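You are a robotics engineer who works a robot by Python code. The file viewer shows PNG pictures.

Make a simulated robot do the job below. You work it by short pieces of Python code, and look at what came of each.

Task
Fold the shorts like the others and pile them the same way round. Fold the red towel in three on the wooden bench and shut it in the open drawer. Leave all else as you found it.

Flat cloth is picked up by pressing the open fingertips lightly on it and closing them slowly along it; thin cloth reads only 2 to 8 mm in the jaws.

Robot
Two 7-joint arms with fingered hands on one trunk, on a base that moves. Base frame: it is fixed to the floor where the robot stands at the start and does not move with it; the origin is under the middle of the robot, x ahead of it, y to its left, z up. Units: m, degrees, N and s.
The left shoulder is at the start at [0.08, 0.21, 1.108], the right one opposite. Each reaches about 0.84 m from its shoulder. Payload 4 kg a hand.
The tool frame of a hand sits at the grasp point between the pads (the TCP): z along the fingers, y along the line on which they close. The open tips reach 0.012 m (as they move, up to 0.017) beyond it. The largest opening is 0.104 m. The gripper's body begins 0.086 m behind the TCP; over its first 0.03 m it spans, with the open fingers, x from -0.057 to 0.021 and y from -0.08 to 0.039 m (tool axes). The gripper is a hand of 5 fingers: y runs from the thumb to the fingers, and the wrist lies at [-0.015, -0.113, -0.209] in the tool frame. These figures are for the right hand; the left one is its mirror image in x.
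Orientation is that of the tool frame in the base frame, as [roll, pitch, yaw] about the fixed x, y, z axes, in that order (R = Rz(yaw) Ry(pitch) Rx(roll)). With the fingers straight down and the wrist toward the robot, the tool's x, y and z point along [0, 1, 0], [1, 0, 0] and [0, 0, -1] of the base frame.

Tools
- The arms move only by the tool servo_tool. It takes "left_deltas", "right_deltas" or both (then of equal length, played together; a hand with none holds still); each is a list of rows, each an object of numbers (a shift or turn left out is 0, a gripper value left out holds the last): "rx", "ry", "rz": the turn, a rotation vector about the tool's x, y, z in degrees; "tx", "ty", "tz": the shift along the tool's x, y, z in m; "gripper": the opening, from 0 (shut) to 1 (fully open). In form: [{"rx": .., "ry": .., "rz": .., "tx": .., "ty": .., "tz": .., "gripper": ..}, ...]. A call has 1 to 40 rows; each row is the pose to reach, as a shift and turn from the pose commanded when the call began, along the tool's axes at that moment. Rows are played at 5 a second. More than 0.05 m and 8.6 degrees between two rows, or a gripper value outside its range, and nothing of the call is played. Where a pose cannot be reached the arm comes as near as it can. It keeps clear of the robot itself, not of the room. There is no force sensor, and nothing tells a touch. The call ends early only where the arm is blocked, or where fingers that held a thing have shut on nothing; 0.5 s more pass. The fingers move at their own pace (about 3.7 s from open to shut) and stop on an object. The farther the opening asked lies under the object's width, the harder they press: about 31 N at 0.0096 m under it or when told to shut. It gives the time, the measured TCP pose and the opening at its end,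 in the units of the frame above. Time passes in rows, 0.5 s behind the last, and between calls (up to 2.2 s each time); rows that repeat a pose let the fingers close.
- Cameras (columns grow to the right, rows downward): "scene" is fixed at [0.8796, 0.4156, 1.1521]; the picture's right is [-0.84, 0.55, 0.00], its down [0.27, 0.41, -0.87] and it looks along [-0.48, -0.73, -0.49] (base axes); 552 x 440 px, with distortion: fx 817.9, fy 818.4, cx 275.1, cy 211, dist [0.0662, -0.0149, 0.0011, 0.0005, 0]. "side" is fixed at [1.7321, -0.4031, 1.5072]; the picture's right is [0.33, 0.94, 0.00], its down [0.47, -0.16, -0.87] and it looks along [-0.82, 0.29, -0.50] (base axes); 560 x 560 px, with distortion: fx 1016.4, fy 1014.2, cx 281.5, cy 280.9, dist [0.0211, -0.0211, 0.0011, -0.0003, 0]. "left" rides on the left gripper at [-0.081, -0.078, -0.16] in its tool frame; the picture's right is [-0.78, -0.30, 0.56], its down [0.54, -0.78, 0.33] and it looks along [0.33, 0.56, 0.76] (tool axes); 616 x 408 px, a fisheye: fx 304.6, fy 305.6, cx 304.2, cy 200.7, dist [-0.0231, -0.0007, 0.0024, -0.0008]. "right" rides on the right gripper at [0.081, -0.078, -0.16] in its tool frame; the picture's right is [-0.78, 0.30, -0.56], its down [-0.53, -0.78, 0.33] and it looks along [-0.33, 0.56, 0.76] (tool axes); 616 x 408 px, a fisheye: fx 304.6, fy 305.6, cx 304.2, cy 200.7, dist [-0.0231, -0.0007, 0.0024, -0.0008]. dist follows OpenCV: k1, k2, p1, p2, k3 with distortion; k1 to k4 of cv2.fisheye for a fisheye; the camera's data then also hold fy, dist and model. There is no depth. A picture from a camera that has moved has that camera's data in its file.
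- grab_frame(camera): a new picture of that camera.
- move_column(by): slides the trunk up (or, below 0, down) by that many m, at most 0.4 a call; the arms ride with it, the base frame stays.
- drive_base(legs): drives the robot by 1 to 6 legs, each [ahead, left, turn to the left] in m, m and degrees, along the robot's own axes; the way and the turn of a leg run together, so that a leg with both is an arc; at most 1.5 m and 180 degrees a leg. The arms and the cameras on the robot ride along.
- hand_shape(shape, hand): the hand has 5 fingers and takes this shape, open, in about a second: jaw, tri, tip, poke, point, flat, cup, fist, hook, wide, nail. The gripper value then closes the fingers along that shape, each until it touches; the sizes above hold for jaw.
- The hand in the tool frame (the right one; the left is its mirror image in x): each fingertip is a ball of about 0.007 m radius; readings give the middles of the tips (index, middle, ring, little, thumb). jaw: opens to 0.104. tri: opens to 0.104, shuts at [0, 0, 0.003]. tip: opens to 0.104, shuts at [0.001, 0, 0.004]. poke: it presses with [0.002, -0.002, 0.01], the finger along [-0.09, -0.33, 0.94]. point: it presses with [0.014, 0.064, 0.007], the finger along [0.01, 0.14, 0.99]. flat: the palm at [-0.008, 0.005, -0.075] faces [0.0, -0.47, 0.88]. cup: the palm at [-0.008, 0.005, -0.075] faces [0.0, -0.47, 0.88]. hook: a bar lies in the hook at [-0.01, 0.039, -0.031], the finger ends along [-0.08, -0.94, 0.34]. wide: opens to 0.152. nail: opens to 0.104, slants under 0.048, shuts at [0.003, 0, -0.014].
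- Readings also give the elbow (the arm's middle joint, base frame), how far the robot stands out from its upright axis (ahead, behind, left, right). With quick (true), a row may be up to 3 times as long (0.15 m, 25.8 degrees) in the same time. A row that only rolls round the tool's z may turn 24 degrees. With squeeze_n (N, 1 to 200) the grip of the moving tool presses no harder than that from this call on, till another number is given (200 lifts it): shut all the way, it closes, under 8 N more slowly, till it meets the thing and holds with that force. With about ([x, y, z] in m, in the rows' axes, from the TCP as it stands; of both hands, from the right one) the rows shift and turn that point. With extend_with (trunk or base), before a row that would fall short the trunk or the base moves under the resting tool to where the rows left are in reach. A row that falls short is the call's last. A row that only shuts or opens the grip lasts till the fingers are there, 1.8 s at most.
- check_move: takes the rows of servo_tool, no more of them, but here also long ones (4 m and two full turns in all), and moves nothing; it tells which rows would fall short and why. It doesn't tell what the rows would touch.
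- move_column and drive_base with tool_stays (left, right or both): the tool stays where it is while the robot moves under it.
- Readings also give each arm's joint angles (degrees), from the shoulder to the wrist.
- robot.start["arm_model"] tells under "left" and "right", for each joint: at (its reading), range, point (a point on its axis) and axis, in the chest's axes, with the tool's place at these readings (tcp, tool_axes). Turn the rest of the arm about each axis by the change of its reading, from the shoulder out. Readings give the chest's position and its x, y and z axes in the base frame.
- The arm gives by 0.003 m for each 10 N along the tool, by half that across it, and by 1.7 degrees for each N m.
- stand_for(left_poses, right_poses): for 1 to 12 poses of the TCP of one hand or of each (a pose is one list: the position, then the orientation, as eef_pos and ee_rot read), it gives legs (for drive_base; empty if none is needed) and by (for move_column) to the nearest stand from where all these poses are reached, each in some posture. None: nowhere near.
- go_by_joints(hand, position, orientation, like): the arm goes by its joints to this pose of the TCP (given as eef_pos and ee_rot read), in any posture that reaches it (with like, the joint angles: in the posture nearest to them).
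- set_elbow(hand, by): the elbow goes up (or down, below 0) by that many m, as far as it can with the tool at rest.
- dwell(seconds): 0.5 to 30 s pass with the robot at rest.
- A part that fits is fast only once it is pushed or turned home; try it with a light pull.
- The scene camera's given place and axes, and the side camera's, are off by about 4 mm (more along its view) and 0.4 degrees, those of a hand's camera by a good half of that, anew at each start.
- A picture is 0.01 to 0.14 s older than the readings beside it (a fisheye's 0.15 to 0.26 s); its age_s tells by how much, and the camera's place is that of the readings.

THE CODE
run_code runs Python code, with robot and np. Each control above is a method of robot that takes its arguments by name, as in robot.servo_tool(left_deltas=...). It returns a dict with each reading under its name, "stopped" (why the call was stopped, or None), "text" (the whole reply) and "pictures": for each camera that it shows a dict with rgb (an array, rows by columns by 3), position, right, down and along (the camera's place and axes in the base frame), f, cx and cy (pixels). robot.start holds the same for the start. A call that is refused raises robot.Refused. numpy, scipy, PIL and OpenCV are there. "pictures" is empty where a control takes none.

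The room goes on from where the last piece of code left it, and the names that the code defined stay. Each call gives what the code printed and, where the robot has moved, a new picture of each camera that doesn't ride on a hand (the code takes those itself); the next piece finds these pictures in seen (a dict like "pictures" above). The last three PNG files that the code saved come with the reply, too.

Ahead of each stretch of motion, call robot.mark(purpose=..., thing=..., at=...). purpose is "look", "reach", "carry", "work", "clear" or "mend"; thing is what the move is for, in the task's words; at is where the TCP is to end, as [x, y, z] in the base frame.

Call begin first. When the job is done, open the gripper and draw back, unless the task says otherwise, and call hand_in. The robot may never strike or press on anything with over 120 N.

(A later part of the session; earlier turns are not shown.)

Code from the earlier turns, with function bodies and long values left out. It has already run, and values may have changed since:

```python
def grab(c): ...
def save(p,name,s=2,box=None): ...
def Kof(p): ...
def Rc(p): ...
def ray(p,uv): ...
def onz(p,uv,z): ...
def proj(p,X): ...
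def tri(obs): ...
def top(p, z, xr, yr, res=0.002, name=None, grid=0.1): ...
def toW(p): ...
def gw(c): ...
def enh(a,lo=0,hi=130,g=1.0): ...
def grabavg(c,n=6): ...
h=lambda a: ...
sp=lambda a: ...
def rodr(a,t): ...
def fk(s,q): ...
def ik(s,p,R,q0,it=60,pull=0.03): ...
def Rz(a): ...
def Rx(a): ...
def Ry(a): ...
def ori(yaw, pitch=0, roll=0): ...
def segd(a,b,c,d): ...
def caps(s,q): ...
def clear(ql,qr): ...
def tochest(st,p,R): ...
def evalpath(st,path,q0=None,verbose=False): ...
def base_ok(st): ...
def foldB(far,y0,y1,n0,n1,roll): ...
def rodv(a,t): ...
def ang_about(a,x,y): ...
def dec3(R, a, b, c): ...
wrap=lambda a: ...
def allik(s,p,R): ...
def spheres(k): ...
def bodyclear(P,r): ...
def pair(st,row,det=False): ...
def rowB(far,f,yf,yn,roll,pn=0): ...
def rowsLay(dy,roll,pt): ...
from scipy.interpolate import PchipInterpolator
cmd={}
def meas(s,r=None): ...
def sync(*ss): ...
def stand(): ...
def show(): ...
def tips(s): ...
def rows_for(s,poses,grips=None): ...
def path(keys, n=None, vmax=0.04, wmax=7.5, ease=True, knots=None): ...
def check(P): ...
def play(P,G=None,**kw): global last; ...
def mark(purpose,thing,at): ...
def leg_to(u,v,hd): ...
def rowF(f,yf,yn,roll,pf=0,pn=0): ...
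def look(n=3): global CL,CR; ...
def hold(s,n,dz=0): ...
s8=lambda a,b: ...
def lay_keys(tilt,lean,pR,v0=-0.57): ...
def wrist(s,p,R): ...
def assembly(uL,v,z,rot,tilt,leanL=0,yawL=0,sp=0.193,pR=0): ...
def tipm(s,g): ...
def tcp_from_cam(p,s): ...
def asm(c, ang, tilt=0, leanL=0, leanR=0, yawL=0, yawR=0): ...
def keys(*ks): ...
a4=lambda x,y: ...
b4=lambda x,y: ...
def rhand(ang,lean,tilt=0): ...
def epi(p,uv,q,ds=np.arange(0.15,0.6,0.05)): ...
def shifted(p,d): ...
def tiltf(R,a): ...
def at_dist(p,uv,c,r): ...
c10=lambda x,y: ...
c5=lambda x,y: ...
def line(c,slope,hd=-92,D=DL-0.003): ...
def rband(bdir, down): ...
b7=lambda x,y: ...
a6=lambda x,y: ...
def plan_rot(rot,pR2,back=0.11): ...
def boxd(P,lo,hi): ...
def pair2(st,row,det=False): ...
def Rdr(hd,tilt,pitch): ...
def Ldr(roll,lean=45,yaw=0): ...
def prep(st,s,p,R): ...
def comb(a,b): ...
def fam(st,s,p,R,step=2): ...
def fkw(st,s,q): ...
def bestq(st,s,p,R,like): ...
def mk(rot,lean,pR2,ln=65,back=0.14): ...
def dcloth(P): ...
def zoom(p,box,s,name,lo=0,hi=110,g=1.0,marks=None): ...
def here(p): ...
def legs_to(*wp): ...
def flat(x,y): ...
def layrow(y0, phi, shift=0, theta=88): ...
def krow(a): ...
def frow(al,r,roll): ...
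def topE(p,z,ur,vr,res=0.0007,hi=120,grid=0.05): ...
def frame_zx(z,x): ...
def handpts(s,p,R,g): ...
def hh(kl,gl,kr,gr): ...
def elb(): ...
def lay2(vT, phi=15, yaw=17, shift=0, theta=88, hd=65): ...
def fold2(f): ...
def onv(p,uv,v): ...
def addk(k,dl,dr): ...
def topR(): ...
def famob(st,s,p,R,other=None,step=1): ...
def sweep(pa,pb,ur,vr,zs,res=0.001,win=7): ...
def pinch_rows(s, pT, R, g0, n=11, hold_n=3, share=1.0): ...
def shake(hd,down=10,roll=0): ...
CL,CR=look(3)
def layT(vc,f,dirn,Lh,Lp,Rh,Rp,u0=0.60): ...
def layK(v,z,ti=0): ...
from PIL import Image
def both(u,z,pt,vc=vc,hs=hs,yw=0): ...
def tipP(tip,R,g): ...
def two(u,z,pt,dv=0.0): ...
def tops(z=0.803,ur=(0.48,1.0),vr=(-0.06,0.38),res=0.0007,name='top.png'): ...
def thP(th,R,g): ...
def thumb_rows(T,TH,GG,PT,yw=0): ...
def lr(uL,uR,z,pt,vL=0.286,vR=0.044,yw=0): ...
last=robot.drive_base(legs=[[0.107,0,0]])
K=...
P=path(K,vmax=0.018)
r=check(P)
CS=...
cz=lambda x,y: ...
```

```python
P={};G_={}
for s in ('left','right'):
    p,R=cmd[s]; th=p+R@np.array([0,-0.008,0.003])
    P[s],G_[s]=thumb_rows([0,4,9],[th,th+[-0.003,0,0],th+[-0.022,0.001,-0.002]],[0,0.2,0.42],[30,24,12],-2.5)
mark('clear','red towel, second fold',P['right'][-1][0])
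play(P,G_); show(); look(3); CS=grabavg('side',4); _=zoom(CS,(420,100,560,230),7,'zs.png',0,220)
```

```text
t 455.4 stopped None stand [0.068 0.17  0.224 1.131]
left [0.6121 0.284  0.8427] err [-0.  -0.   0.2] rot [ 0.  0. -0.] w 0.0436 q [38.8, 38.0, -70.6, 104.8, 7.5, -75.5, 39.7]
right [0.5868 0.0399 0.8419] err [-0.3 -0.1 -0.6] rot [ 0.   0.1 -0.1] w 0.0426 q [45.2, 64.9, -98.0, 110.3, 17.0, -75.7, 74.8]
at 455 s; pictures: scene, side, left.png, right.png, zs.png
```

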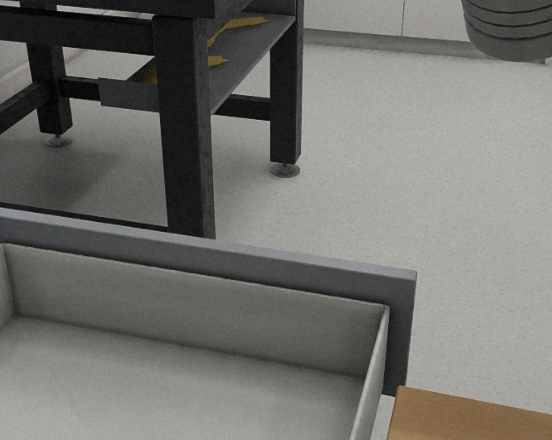

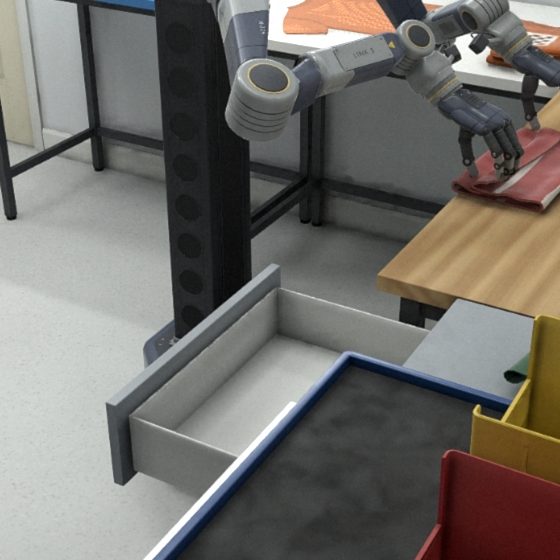

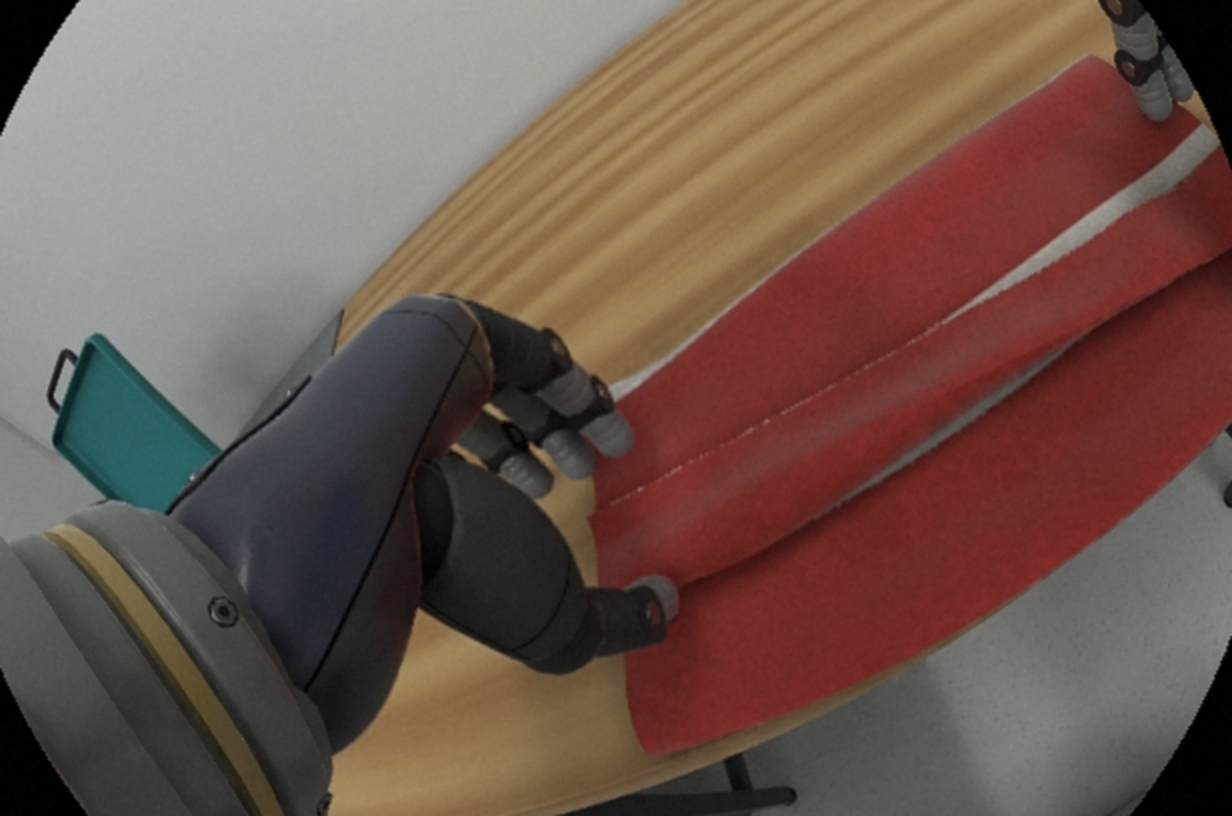

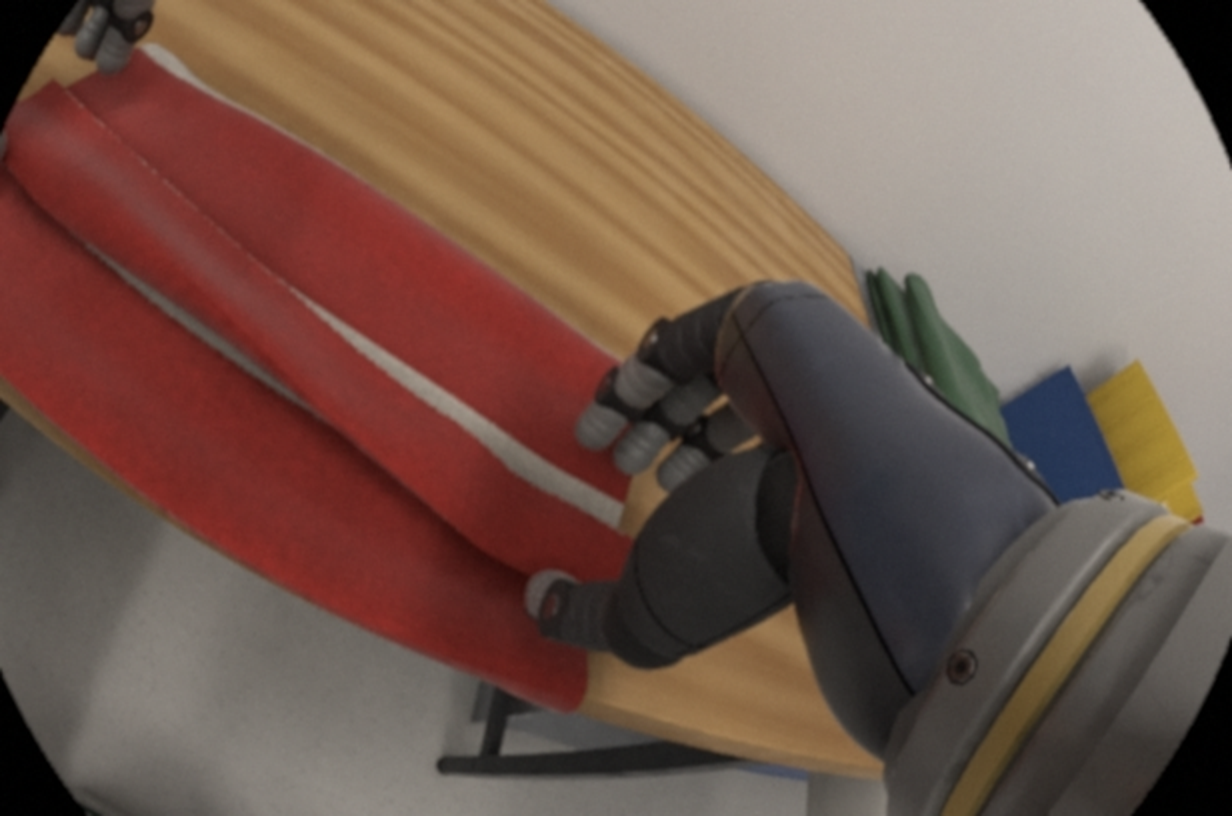

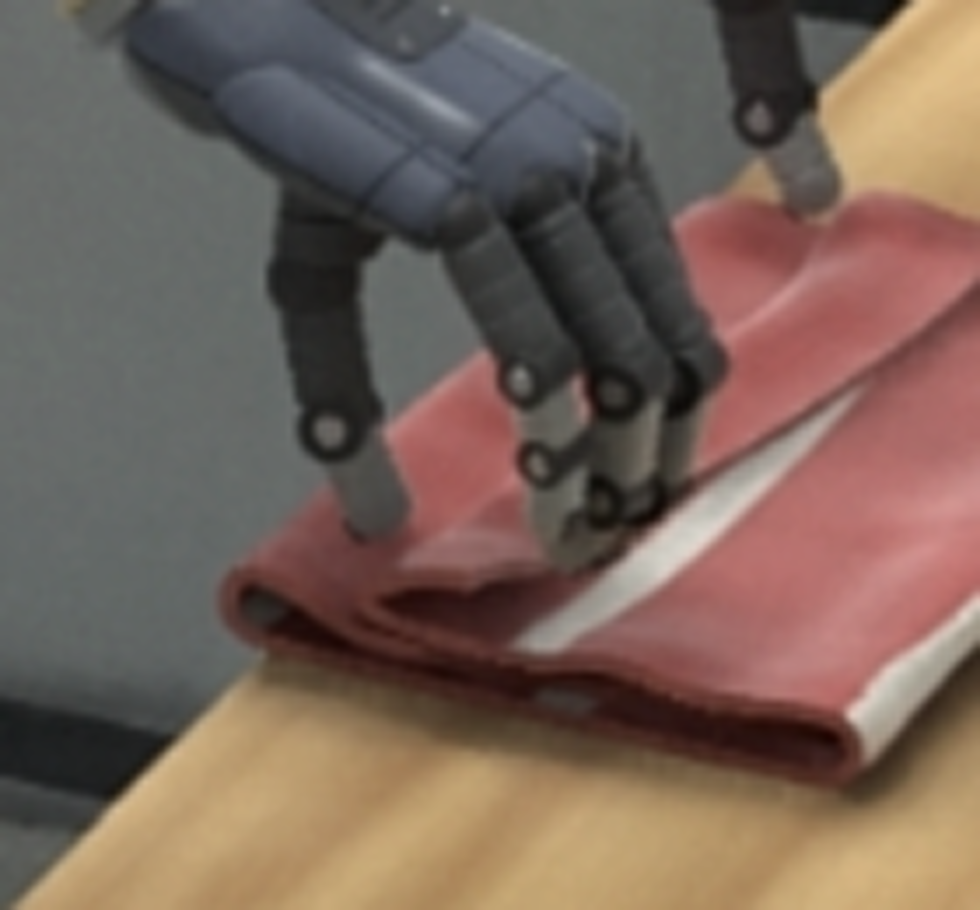

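```python
tops(0.82,(0.5,0.74),res=0.0006)
print('left hem corner',tri([(CL,h((590,516))),(CR,h((55,81)))]))
print('left E2',tri([(CL,h((612,385))),(CR,h((150,44)))]))
```

```text
left hem corner (array([0.6255, 0.3001, 0.8348]), [0.0012, 0.0012])
left E2 (array([0.6466, 0.2658, 0.8576]), [0.0, 0.0])
at 455 s; pictures: top.png
```

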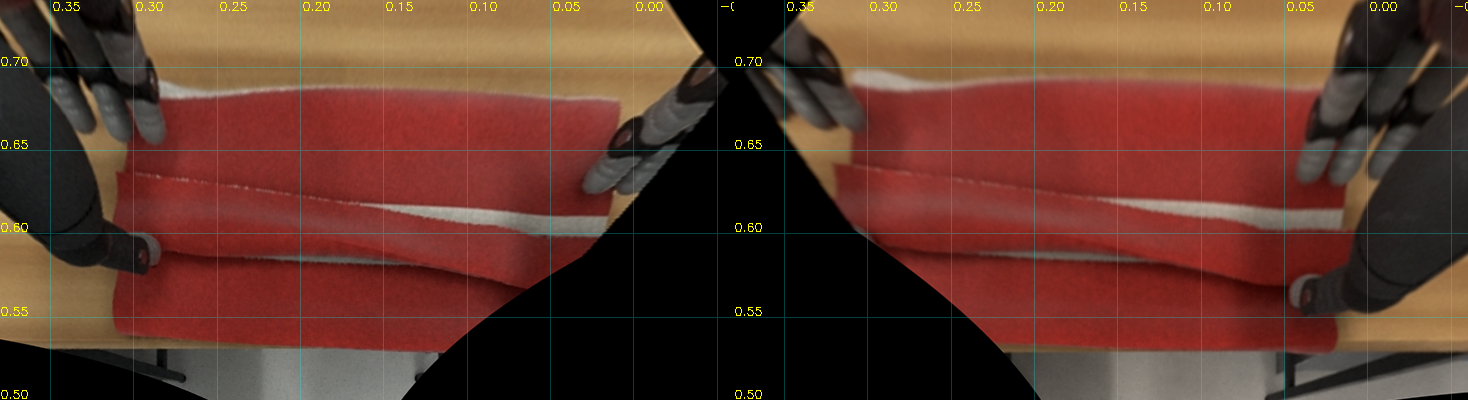

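```python
def finger_rows(T,TP,GG,PT,yw=0):
    f=PchipInterpolator(T,np.array(TP,float)); rows_=[];gs=[]
    for i in range(1,T[-1]+1):
        g=float(np.interp(i,T,GG)); y_=float(np.interp(i,T,yw)) if not np.isscalar(yw) else yw
        rows_.append(tipP(f(i),ori(y_,np.interp(i,T,PT)),g)); gs.append(g)
    return rows_,gs
def tipnow(s,g): p,R=cmd[s]; return p+R@np.array([0,0.007+0.052*g,0.004])
P={};G_={}; T=[0,5,10,15,19]
P['left'],G_['left']=finger_rows(T,[tipnow('left',0.42),(0.654,0.272,0.8235),(0.605,0.274,0.823),(0.56,0.276,0.828),(0.525,0.277,0.838)],[0.42,0.6,0.6,0.6,0.6],[12,-12,-12,-8,0],-2.5)
P['right'],G_['right']=finger_rows(T,[tipnow('right',0.42),(0.620,0.047,0.8235),(0.583,0.049,0.823),(0.548,0.050,0.829),(0.517,0.051,0.839)],[0.42,0.6,0.6,0.6,0.6],[12,-12,-12,-8,0],-2.5)
print(hh(P['left'][10],0.6,P['right'][10],0.6)); r=check(P)
if 'every row' in r['text']:
    mark('work','red towel, end of the top layer',P['right'][-1][0])
    play(P,G_); show(); look(3); CS=grabavg('side',4); _=zoom(CS,(420,100,560,230),7,'zs.png',0,220)
```

```text
(0.021, 27, 27)
every row is in reach
left fingertips at the last pose, as now bent (base frame): [[0.211, 0.542, 0.838], [0.202, 0.556, 0.838], [0.191, 0.57, 0.842], [0.184, 0.582, 0.854], [0.162, 0.511, 0.839]]
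right fingertips at the last pose, as now bent (base frame): [[0.347, 0.376, 0.839], [0.357, 0.363, 0.839], [0.367, 0.35, 0.842], [0.379, 0.339, 0.855], [0.304, 0.335, 0.84]]
t 459.7 stopped None stand [0.068 0.17  0.22  1.131]
left [0.4865 0.2788 0.842 ] err [-0.3  0.1 -0. ] rot [-0.1 -0.1  0. ] w 0.0604 q [46.3, 31.9, -79.2, 123.1, 9.8, -97.0, 41.5]
right [0.478  0.0524 0.843 ] err [-0.8 -0.3 -0. ] rot [ 0.   0.  -0.3] w 0.0624 q [45.7, 65.7, -99.4, 124.7, 28.0, -90.7, 80.2]
at 460 s; pictures: scene, side, left.png, right.png, zs.png
```

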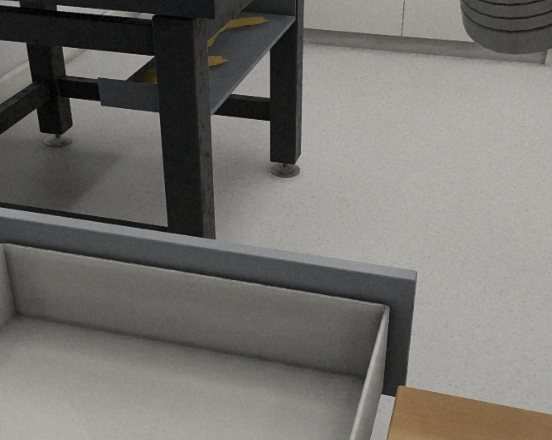

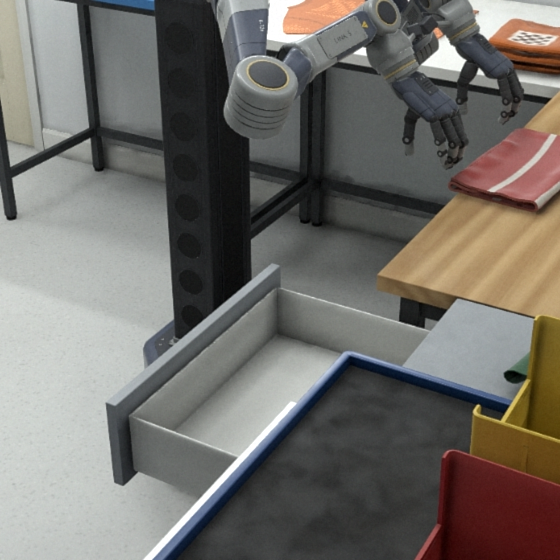

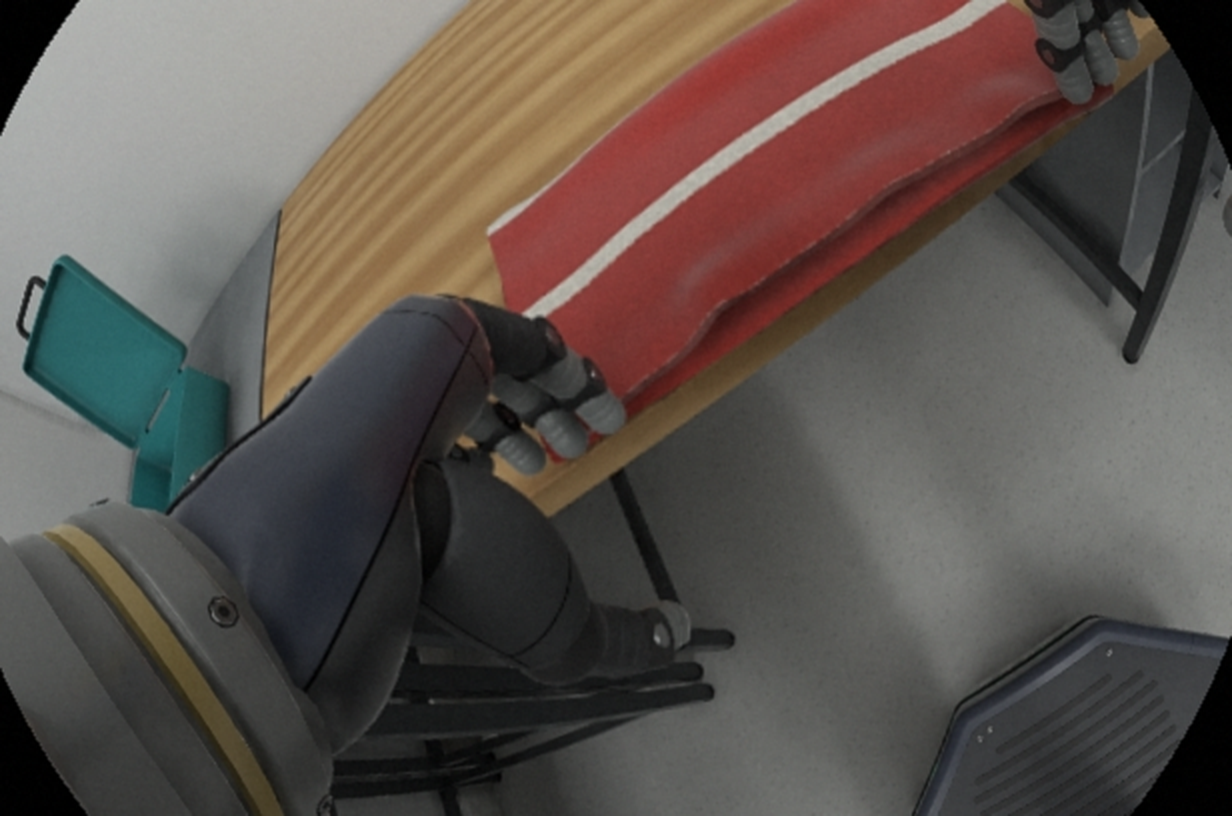

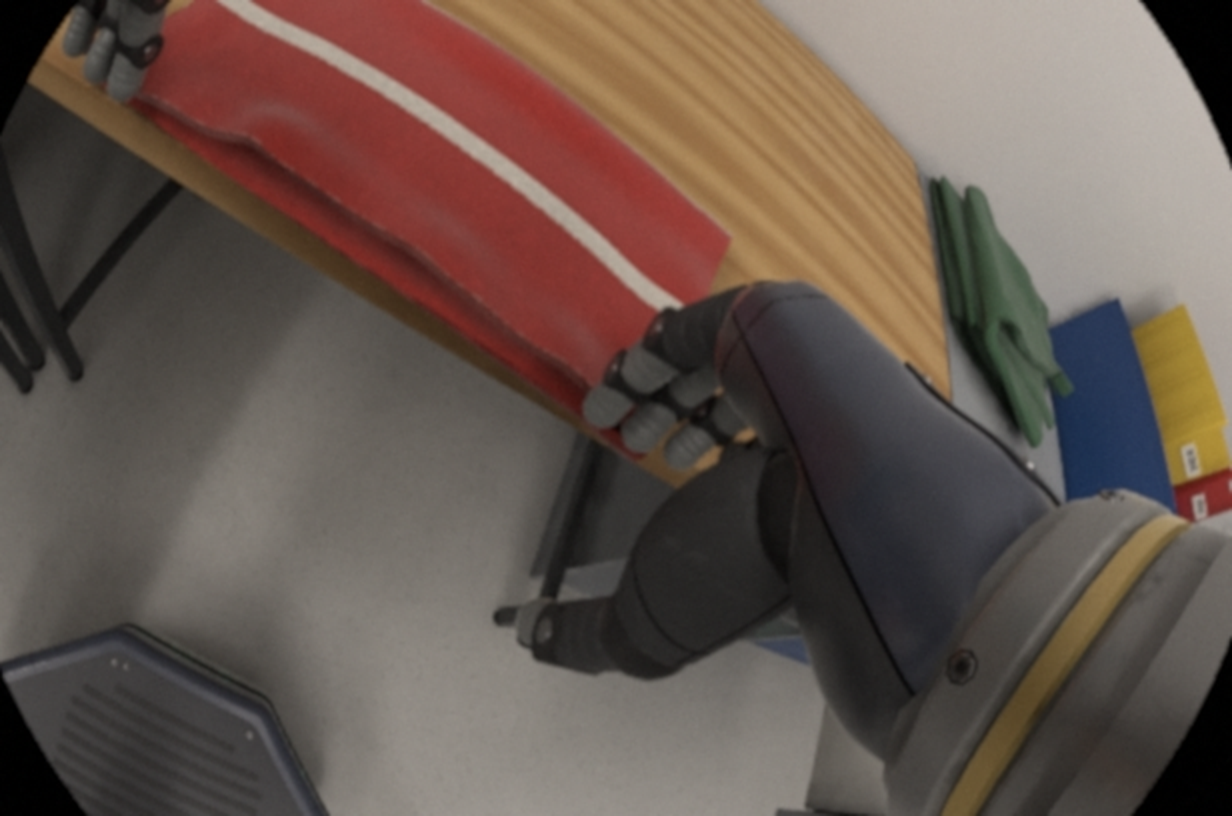

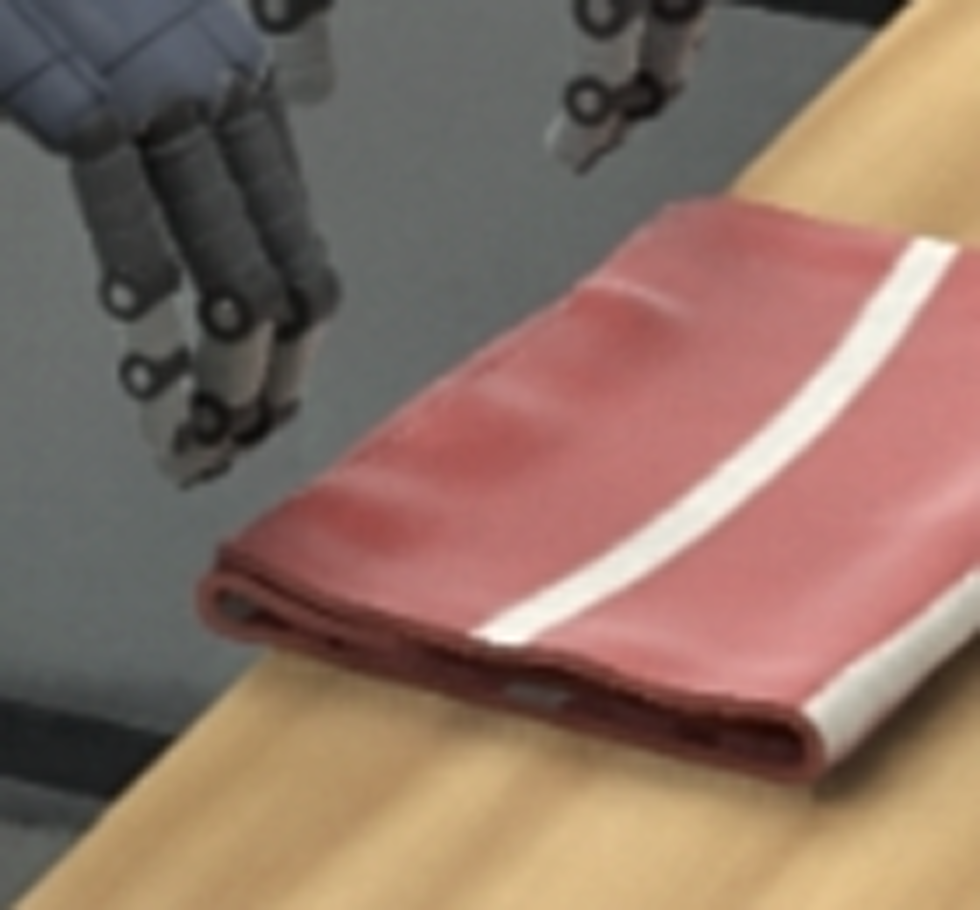

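```python
for nm,px in (('edge',(275,648)),('E1 tip',(198,600)),('top end',(220,550)),('E2 tip',(826,745)),('bottom',(808,780)),('inner end',(790,738))):
    print(nm,(onv(CS,np.array([cz(*px)]),0.027)+[0.006,0,-0.007]).round(4))
for nm,px in (('left E1',(668,210)),('left stripe',(935,240))):
    print(nm,(onv(CS,np.array([cz(*px)]),0.318)+[0.006,0,-0.008]).round(4))
tops(0.818,(0.48,0.74),res=0.0006)
CC=grabavg('scene',3); Image.fromarray(CC['rgb']).resize((1104,880)).save('sc.png')
print(CC['position'])
for px in [(286,172),(58,141)]: print(px,onz(CC,np.array([px],float),0.0))
for px in [(190,240),(186,130),(180,20)]:
    d=ray(CC,np.array([px],float))[0]; o=np.array(CC['position']); print(px,[ (o+d*t).round(2) for t in (1.4,1.6,1.8,2.0,2.2)])
```

```text
edge [0.545 0.027 0.799]
E1 tip [0.525 0.027 0.807]
top end [0.529 0.027 0.821]
E2 tip [0.676 0.027 0.805]
bottom [0.673 0.027 0.796]
inner end [0.668 0.027 0.805]
left E1 [0.541 0.318 0.809]
left stripe [0.612 0.318 0.814]
[ 0.93695899 -0.26177732  1.1521    ]
(286, 172) [[-1.27633901 -0.85463782  0.        ]]
(58, 141) [[-1.28968897 -1.65281917  0.        ]]
(190, 240) [array([-0.17, -0.73,  0.43]), array([-0.32, -0.79,  0.32]), array([-0.48, -0.86,  0.22]), array([-0.64, -0.92,  0.11]), array([-0.8 , -0.99,  0.01])]
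(186, 130) [array([-0.25, -0.75,  0.59]), array([-0.42, -0.83,  0.51]), array([-0.59, -0.9 ,  0.43]), array([-0.75, -0.97,  0.35]), array([-0.92, -1.04,  0.27])]
(180, 20) [array([-0.3 , -0.78,  0.76]), array([-0.48, -0.85,  0.71]), array([-0.66, -0.92,  0.65]), array([-0.84, -1.  ,  0.59]), array([-1.01, -1.07,  0.54])]
at 460 s; pictures: top.png, sc.png
```

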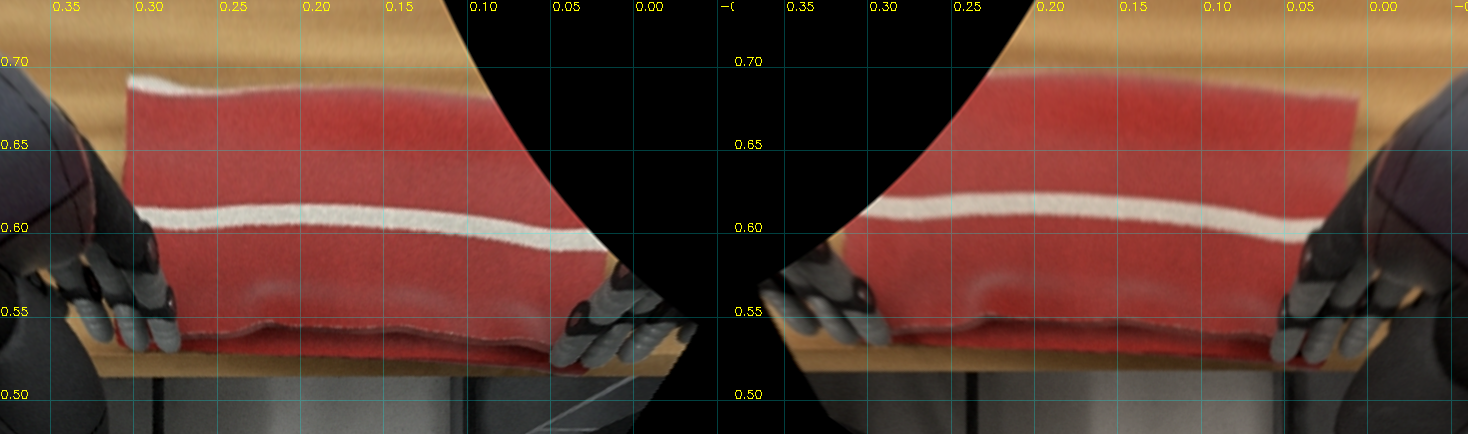

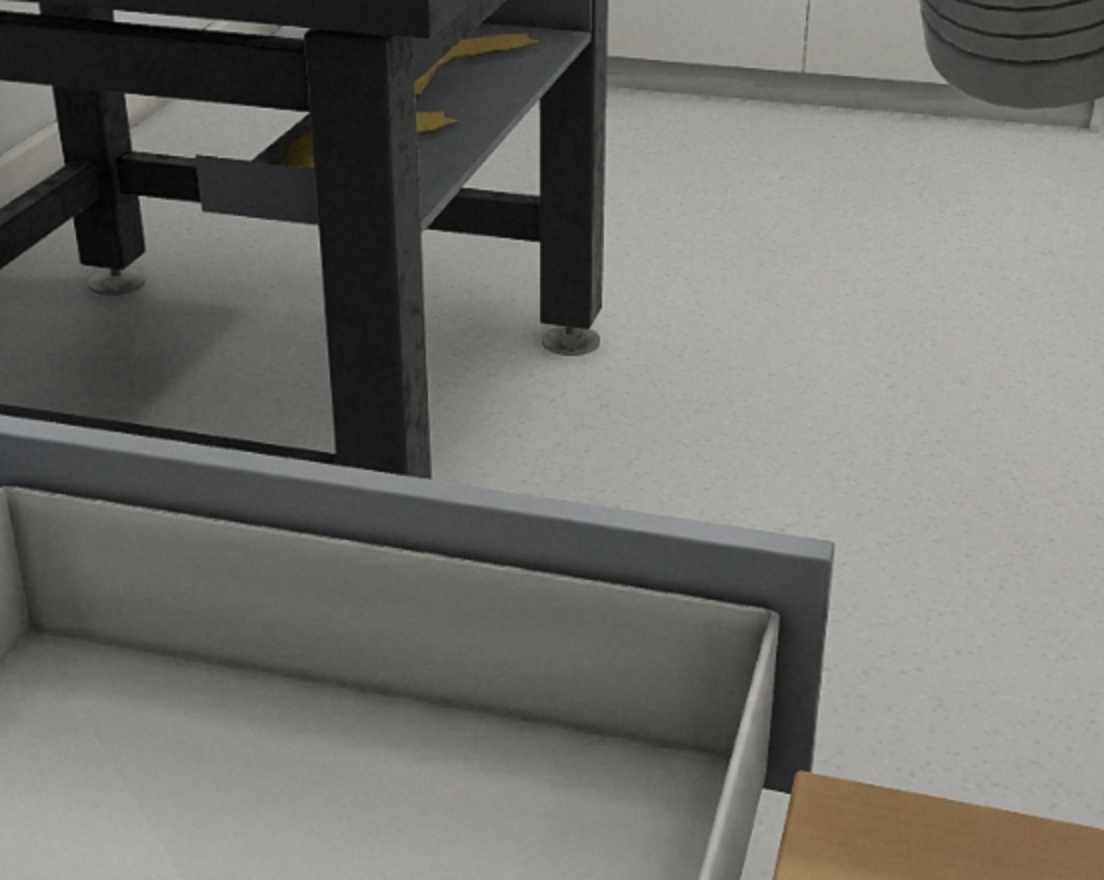

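```python
ti=7; vcP=0.166; hsP=0.10
def gp(uL,uR,z,pt,g,vc=vcP): return {'left':tipP((uL,vc+hsP,z),ori(-ti,pt),g),'right':tipP((uR,vc-hsP,z),ori(ti,pt),g)}
def carried(u,z,pt,vc):
    # both hands turned together about the v axis from the gripping pitch 52
    return {s:(np.array([u,vc+sg*hsP,z]),Ry(52-pt)@ori(-sg*ti,52)) for s,sg in (('left',1),('right',-1))}
rows=[gp(0.575,0.567,0.815,50,0.7),gp(0.545,0.545,0.815,52,0.7),gp(0.543,0.543,0.82,52,0.0),carried(0.56,0.9,25,vcP),carried(0.58,1.0,0,vcP)]
for u in (0.02,0.0,-0.02,-0.04):
    print(u,[ (lambda a:(float(a[0]),a[4].astype(int).tolist() if len(a)>2 else ''))(pair2((u,0.168,0,1.13),r,True)) for r in rows])
rows=[carried(0.58,1.0,0,-0.497),carried(0.60,0.83,0,-0.497),carried(0.54,0.77,5,-0.497),carried(0.48,0.715,10,-0.497)]
for u in (-0.02,0.0,0.03,0.06):
    print(u,[round(float(pair2((u,-0.497,0,1.13),r)),3) for r in rows])
k=carried(0.48,0.715,10,-0.497); print(hh(k['left'],0.3,k['right'],0.3))
for s in k:
    a,r_=handpts(s,*k[s],0.3); m=a[:,2]-r_<0.79; print(s,'u',(a[m,0]-r_[m]).min().round(3),'v',(a[m,1]-r_[m]).min().round(3),(a[m,1]+r_[m]).max().round(3))
```

```text
0.02 [(0.036, [62, 42, -127, 95, -66, -55, 111]), (0.036, [67, 41, -134, 97, -72, -59, 114]), (0.03, [69, 38, -127, 101, -68, -51, 104]), (0.029, [-74, 42, 79, 113, -13, -61, -31]), (0.029, [-44, 68, 48, 93, -39, -99, -22])]
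0.0 [(0.036, [58, 42, -122, 92, -64, -53, 112]), (0.036, [63, 41, -130, 95, -70, -57, 114]), (0.03, [65, 38, -121, 98, -66, -49, 105]), (0.029, [-69, 42, 75, 109, -13, -60, -30]), (0.029, [-41, 69, 47, 88, -38, -97, -21])]
-0.02 [(0.036, [54, 43, -118, 89, -63, -51, 112]), (0.036, [59, 42, -125, 92, -68, -55, 115]), (0.03, [61, 38, -116, 95, -65, -47, 105]), (0.029, [-64, 43, 72, 105, -13, -59, -30]), (0.029, [-39, 71, 47, 83, -38, -95, -20])]
-0.04 [(0.036, [51, 43, -114, 86, -62, -49, 113]), (0.036, [56, 42, -121, 89, -67, -53, 115]), (0.03, [56, 39, -111, 92, -63, -46, 105]), (0.029, [-59, 44, 68, 100, -13, -58, -30]), (0.029, [-37, 72, 47, 77, -37, -92, -19])]
-0.02 [0.029, 0.029, 0.029, 0.029]
0.0 [0.029, 0.029, 0.029, 0.029]
0.03 [0.029, 0.029, 0.029, 0.029]
0.06 [0.029, 0.029, 0.029, 0.029]
(0.039, 27, 27)
left u 0.41 v -0.415 -0.33
right u 0.41 v -0.664 -0.579
at 460 s; pictures: none, as the robot has not moved
```

```python
g3=0.72
K=keys(gp(0.562,0.555,0.86,30,g3),gp(0.575,0.567,0.838,50,g3),gp(0.575,0.567,0.815,50,g3),gp(0.545,0.545,0.815,52,g3),gp(0.543,0.543,0.822,52,0))
r=check(path(K))
print([ (lambda a:(float(a[0]),a[4].astype(int).tolist(),a[5].astype(int).tolist()) if len(a)>2 else a)(pair2(stand(),{s:K[s][i] for s in K},True)) for i in range(5)])
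for s in K:
    for i in (2,3): p,R=K[s][i]; print(s,'thumb',(p+R@[0,-0.008-0.052*g3,0.003]).round(3))
```

```text
every row is in reach
left fingertips at the last pose, as now bent (base frame): [[0.256, 0.562, 0.846], [0.246, 0.577, 0.846], [0.235, 0.589, 0.849], [0.219, 0.597, 0.857], [0.212, 0.541, 0.786]]
right fingertips at the last pose, as now bent (base frame): [[0.376, 0.424, 0.846], [0.389, 0.412, 0.846], [0.4, 0.399, 0.849], [0.405, 0.382, 0.858], [0.348, 0.384, 0.786]]
[(0.032, [69, 41, -121, 123, -25, -63, 69], [35, 87, -138, 124, -13, -81, 125]), (0.029, [77, 38, -137, 105, -70, -54, 104], [70, 46, -140, 107, -67, -63, 110]), (0.024, [76, 37, -138, 101, -74, -54, 109], [71, 44, -141, 102, -71, -62, 113]), (-1, 'left'), (0.03, [78, 38, -139, 107, -73, -56, 104], [69, 46, -140, 108, -68, -65, 110])]
left thumb [0.517 0.273 0.747]
left thumb [0.489 0.273 0.745]
right thumb [0.509 0.059 0.747]
right thumb [0.489 0.059 0.745]
at 460 s; pictures: scene, side
```

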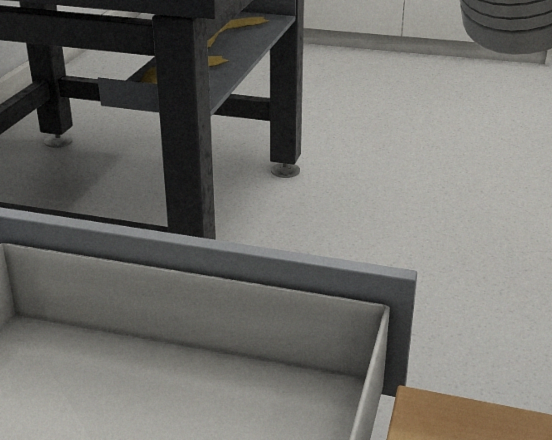

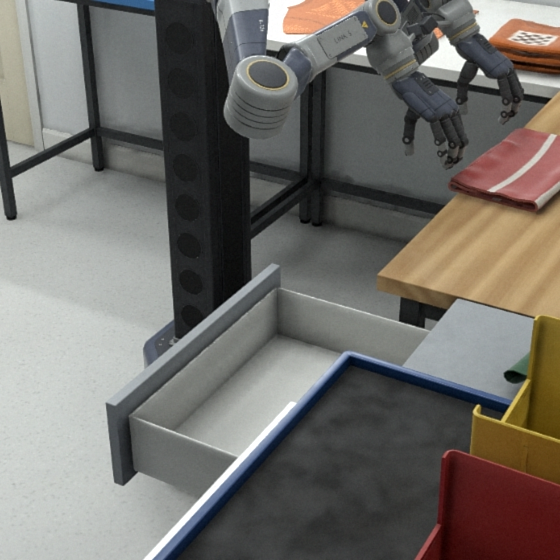

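```python
mark('reach','red towel, folded',K['right'][2][0])
last=robot.drive_base(legs=[[-0.05,0,0]]); sync()
K=keys(gp(0.545,0.54,0.858,28,g3),gp(0.575,0.567,0.838,50,g3),gp(0.575,0.567,0.8155,50,g3))
P=path(K,n=14,knots=[0,6,11,14]); r=check(P)
if 'every row' in r['text']:
    play(P,{'left':g3,'right':g3}); show(); print(last['left_fingertips'],last['right_fingertips']); look(3); CS=grabavg('side',4); _=zoom(CS,(420,100,560,230),7,'zs.png',0,220)
```

```text
every row is in reach
left fingertips at the last pose, as now bent (base frame): [[0.26, 0.57, 0.811], [0.251, 0.584, 0.811], [0.239, 0.597, 0.814], [0.224, 0.605, 0.823], [0.216, 0.547, 0.752]]
right fingertips at the last pose, as now bent (base frame): [[0.378, 0.422, 0.811], [0.391, 0.411, 0.811], [0.402, 0.398, 0.813], [0.407, 0.381, 0.823], [0.349, 0.381, 0.752]]
t 464.4 stopped None stand [0.019 0.164 0.224 1.131]
left [0.5429 0.27   0.7847] err [-0.7  0.1  0.7] rot [-0.1 -0.2  0.2] w 0.0729 q [85.2, 25.0, -127.5, 95.4, -79.4, -34.9, 103.3]
right [0.5347 0.0622 0.7851] err [-0.9  0.1  1.1] rot [-0.2 -0.2  0.1] w 0.0769 q [56.1, 49.0, -131.9, 96.9, -61.4, -64.0, 116.4]
[[-0.0053, 0.0454, 0.004], [0.011, 0.0447, 0.0041], [0.0281, 0.0444, -0.0002], [0.0428, 0.0471, -0.0144], [-0.0004, -0.0449, 0.0034]] [[0.0054, 0.0457, 0.0029], [-0.0113, 0.0449, 0.0037], [-0.028, 0.045, -0.0002], [-0.0436, 0.0464, -0.0134], [0.0006, -0.046, 0.0024]]
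at 464 s; pictures: scene, side, left.png, right.png, zs.png
```

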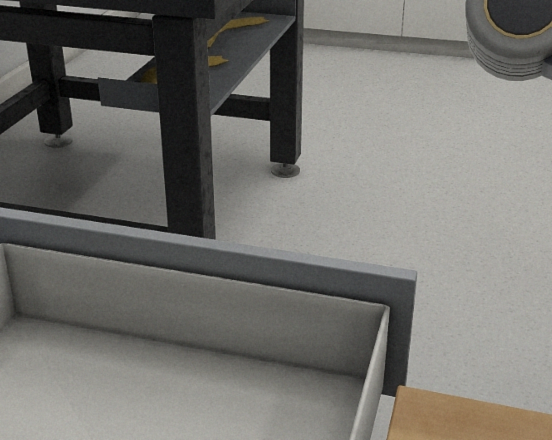

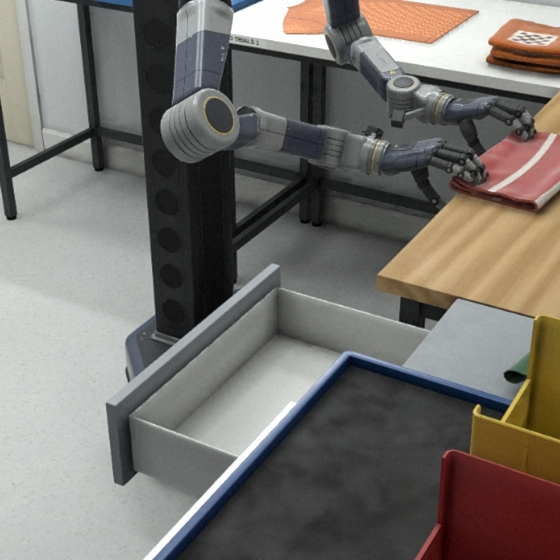

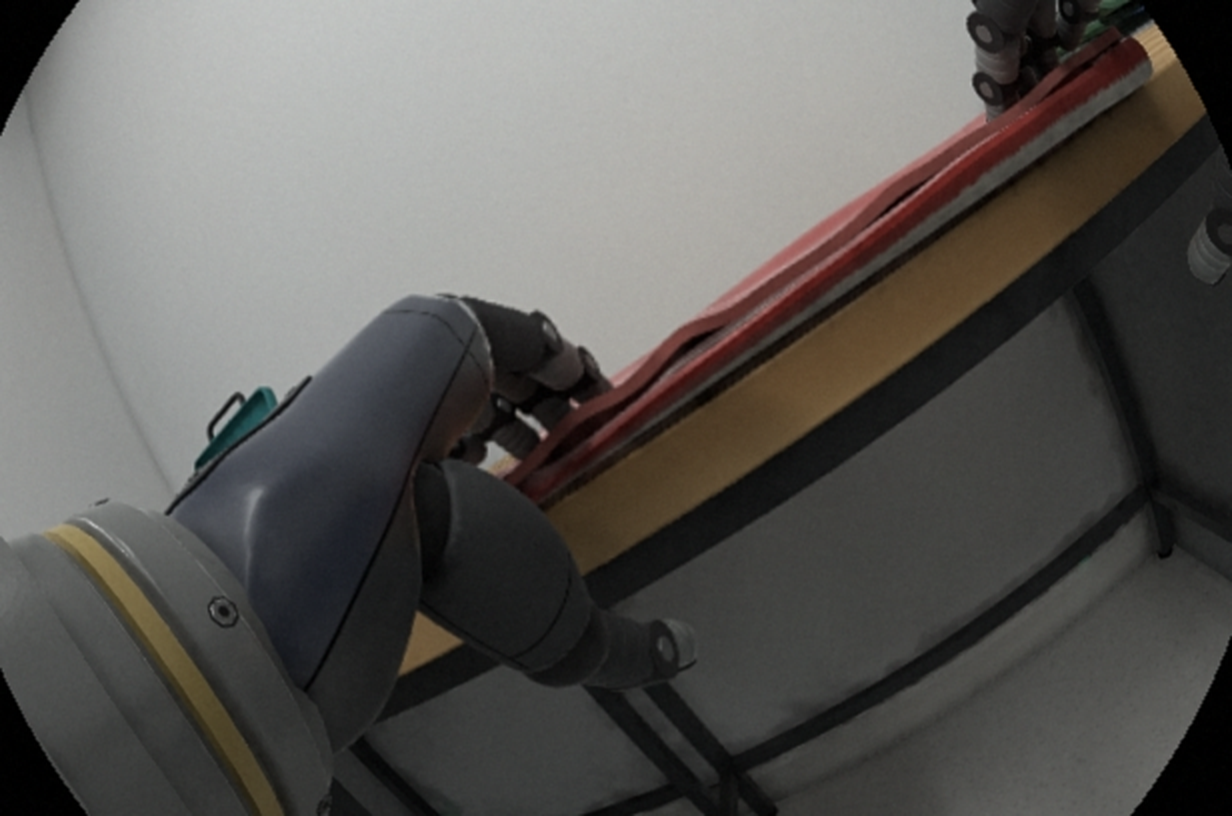

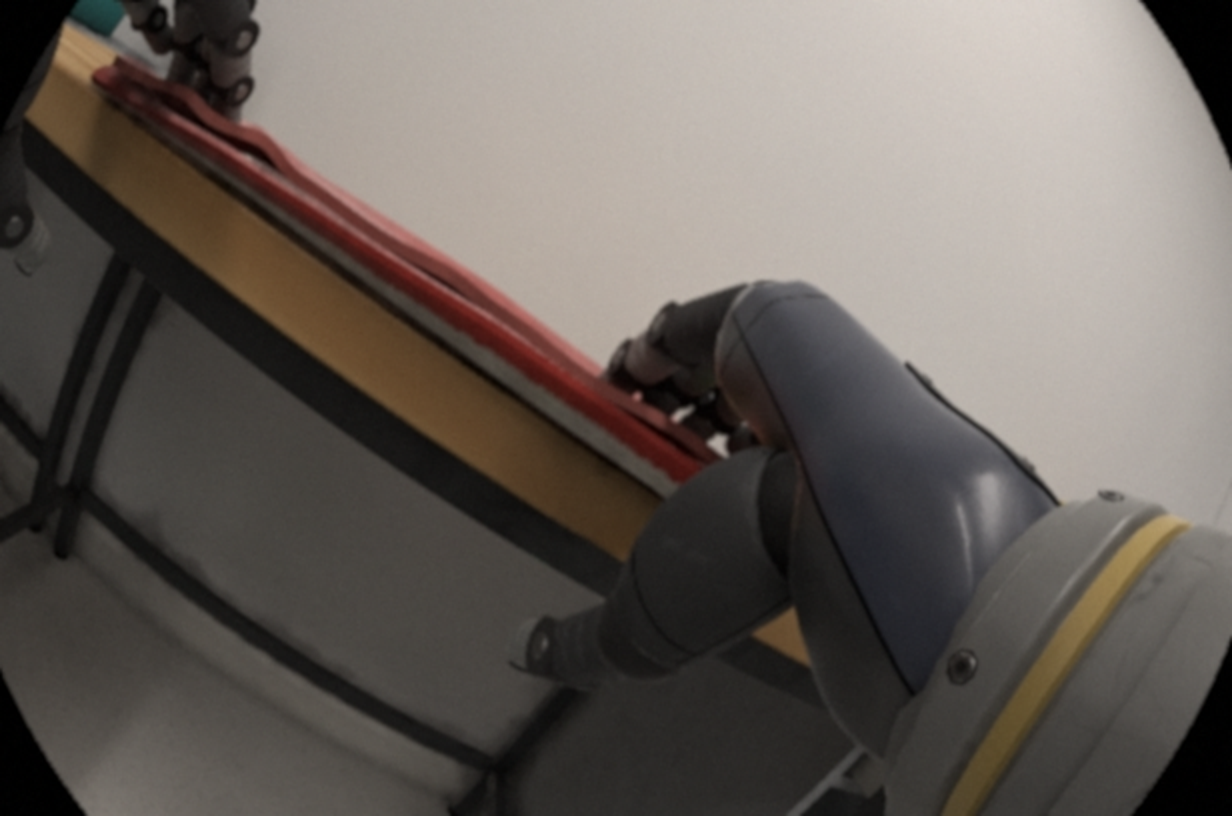

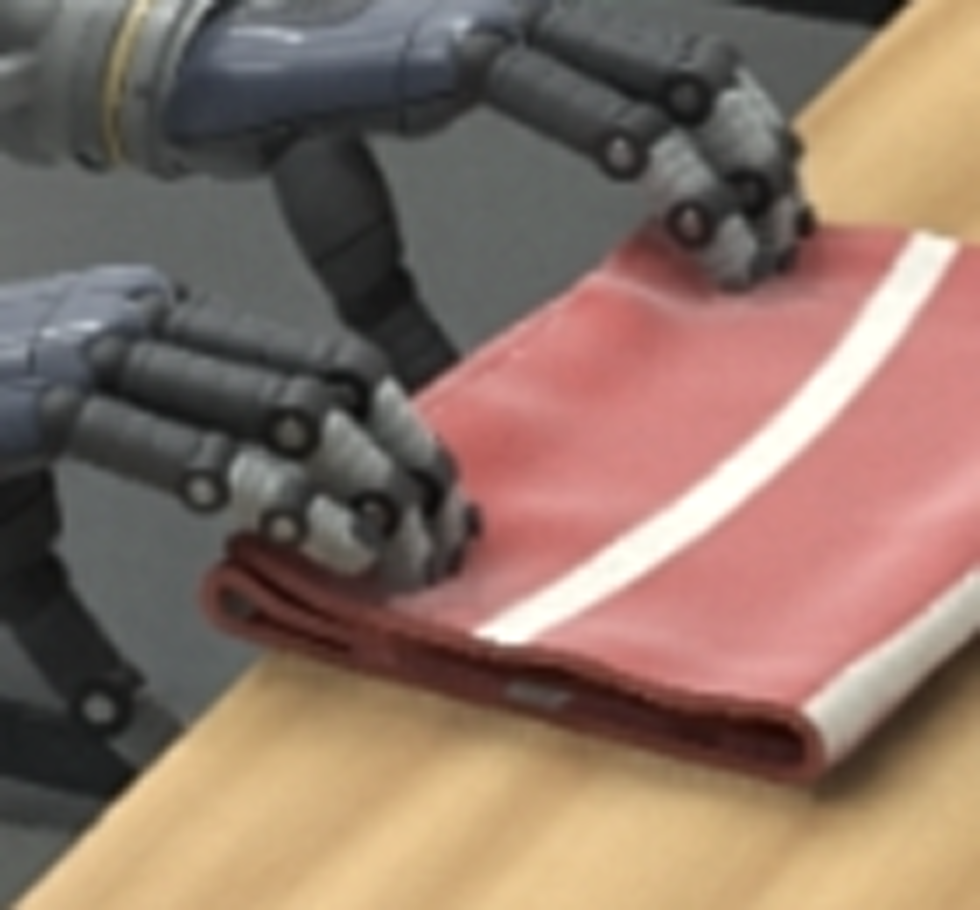

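```python
print(elb())
K=keys(gp(0.574,0.566,0.8145,50,g3),gp(0.560,0.555,0.8145,51,g3))
P=path(K,n=4,knots=[0,1,4],ease=False)
mark('work','red towel, folded',gp(0.545,0.545,0.815,52,g3)['right'][0])
play(P,{'left':g3,'right':g3}); show(); look(3); CS=grabavg('side',4); _=zoom(CS,(420,100,560,230),7,'zs.png',0,220)
```

```text
{'left': array([0.092, 0.516, 0.864]), 'right': array([ 0.218, -0.247,  0.945])}
None
t 465.7 stopped None stand [0.019 0.165 0.224 1.131]
left [0.5287 0.2701 0.7836] err [-0.4  0.3  1.1] rot [-0.2  0.   0.3] w 0.0739 q [86.7, 27.2, -132.5, 96.6, -81.8, -38.8, 106.9]
right [0.5242 0.0624 0.7841] err [0.1 0.2 1.6] rot [-0.2 -0.1  0. ] w 0.0782 q [57.3, 48.5, -134.2, 97.5, -63.6, -65.9, 117.2]
at 466 s; pictures: scene, side, left.png, right.png, zs.png
```

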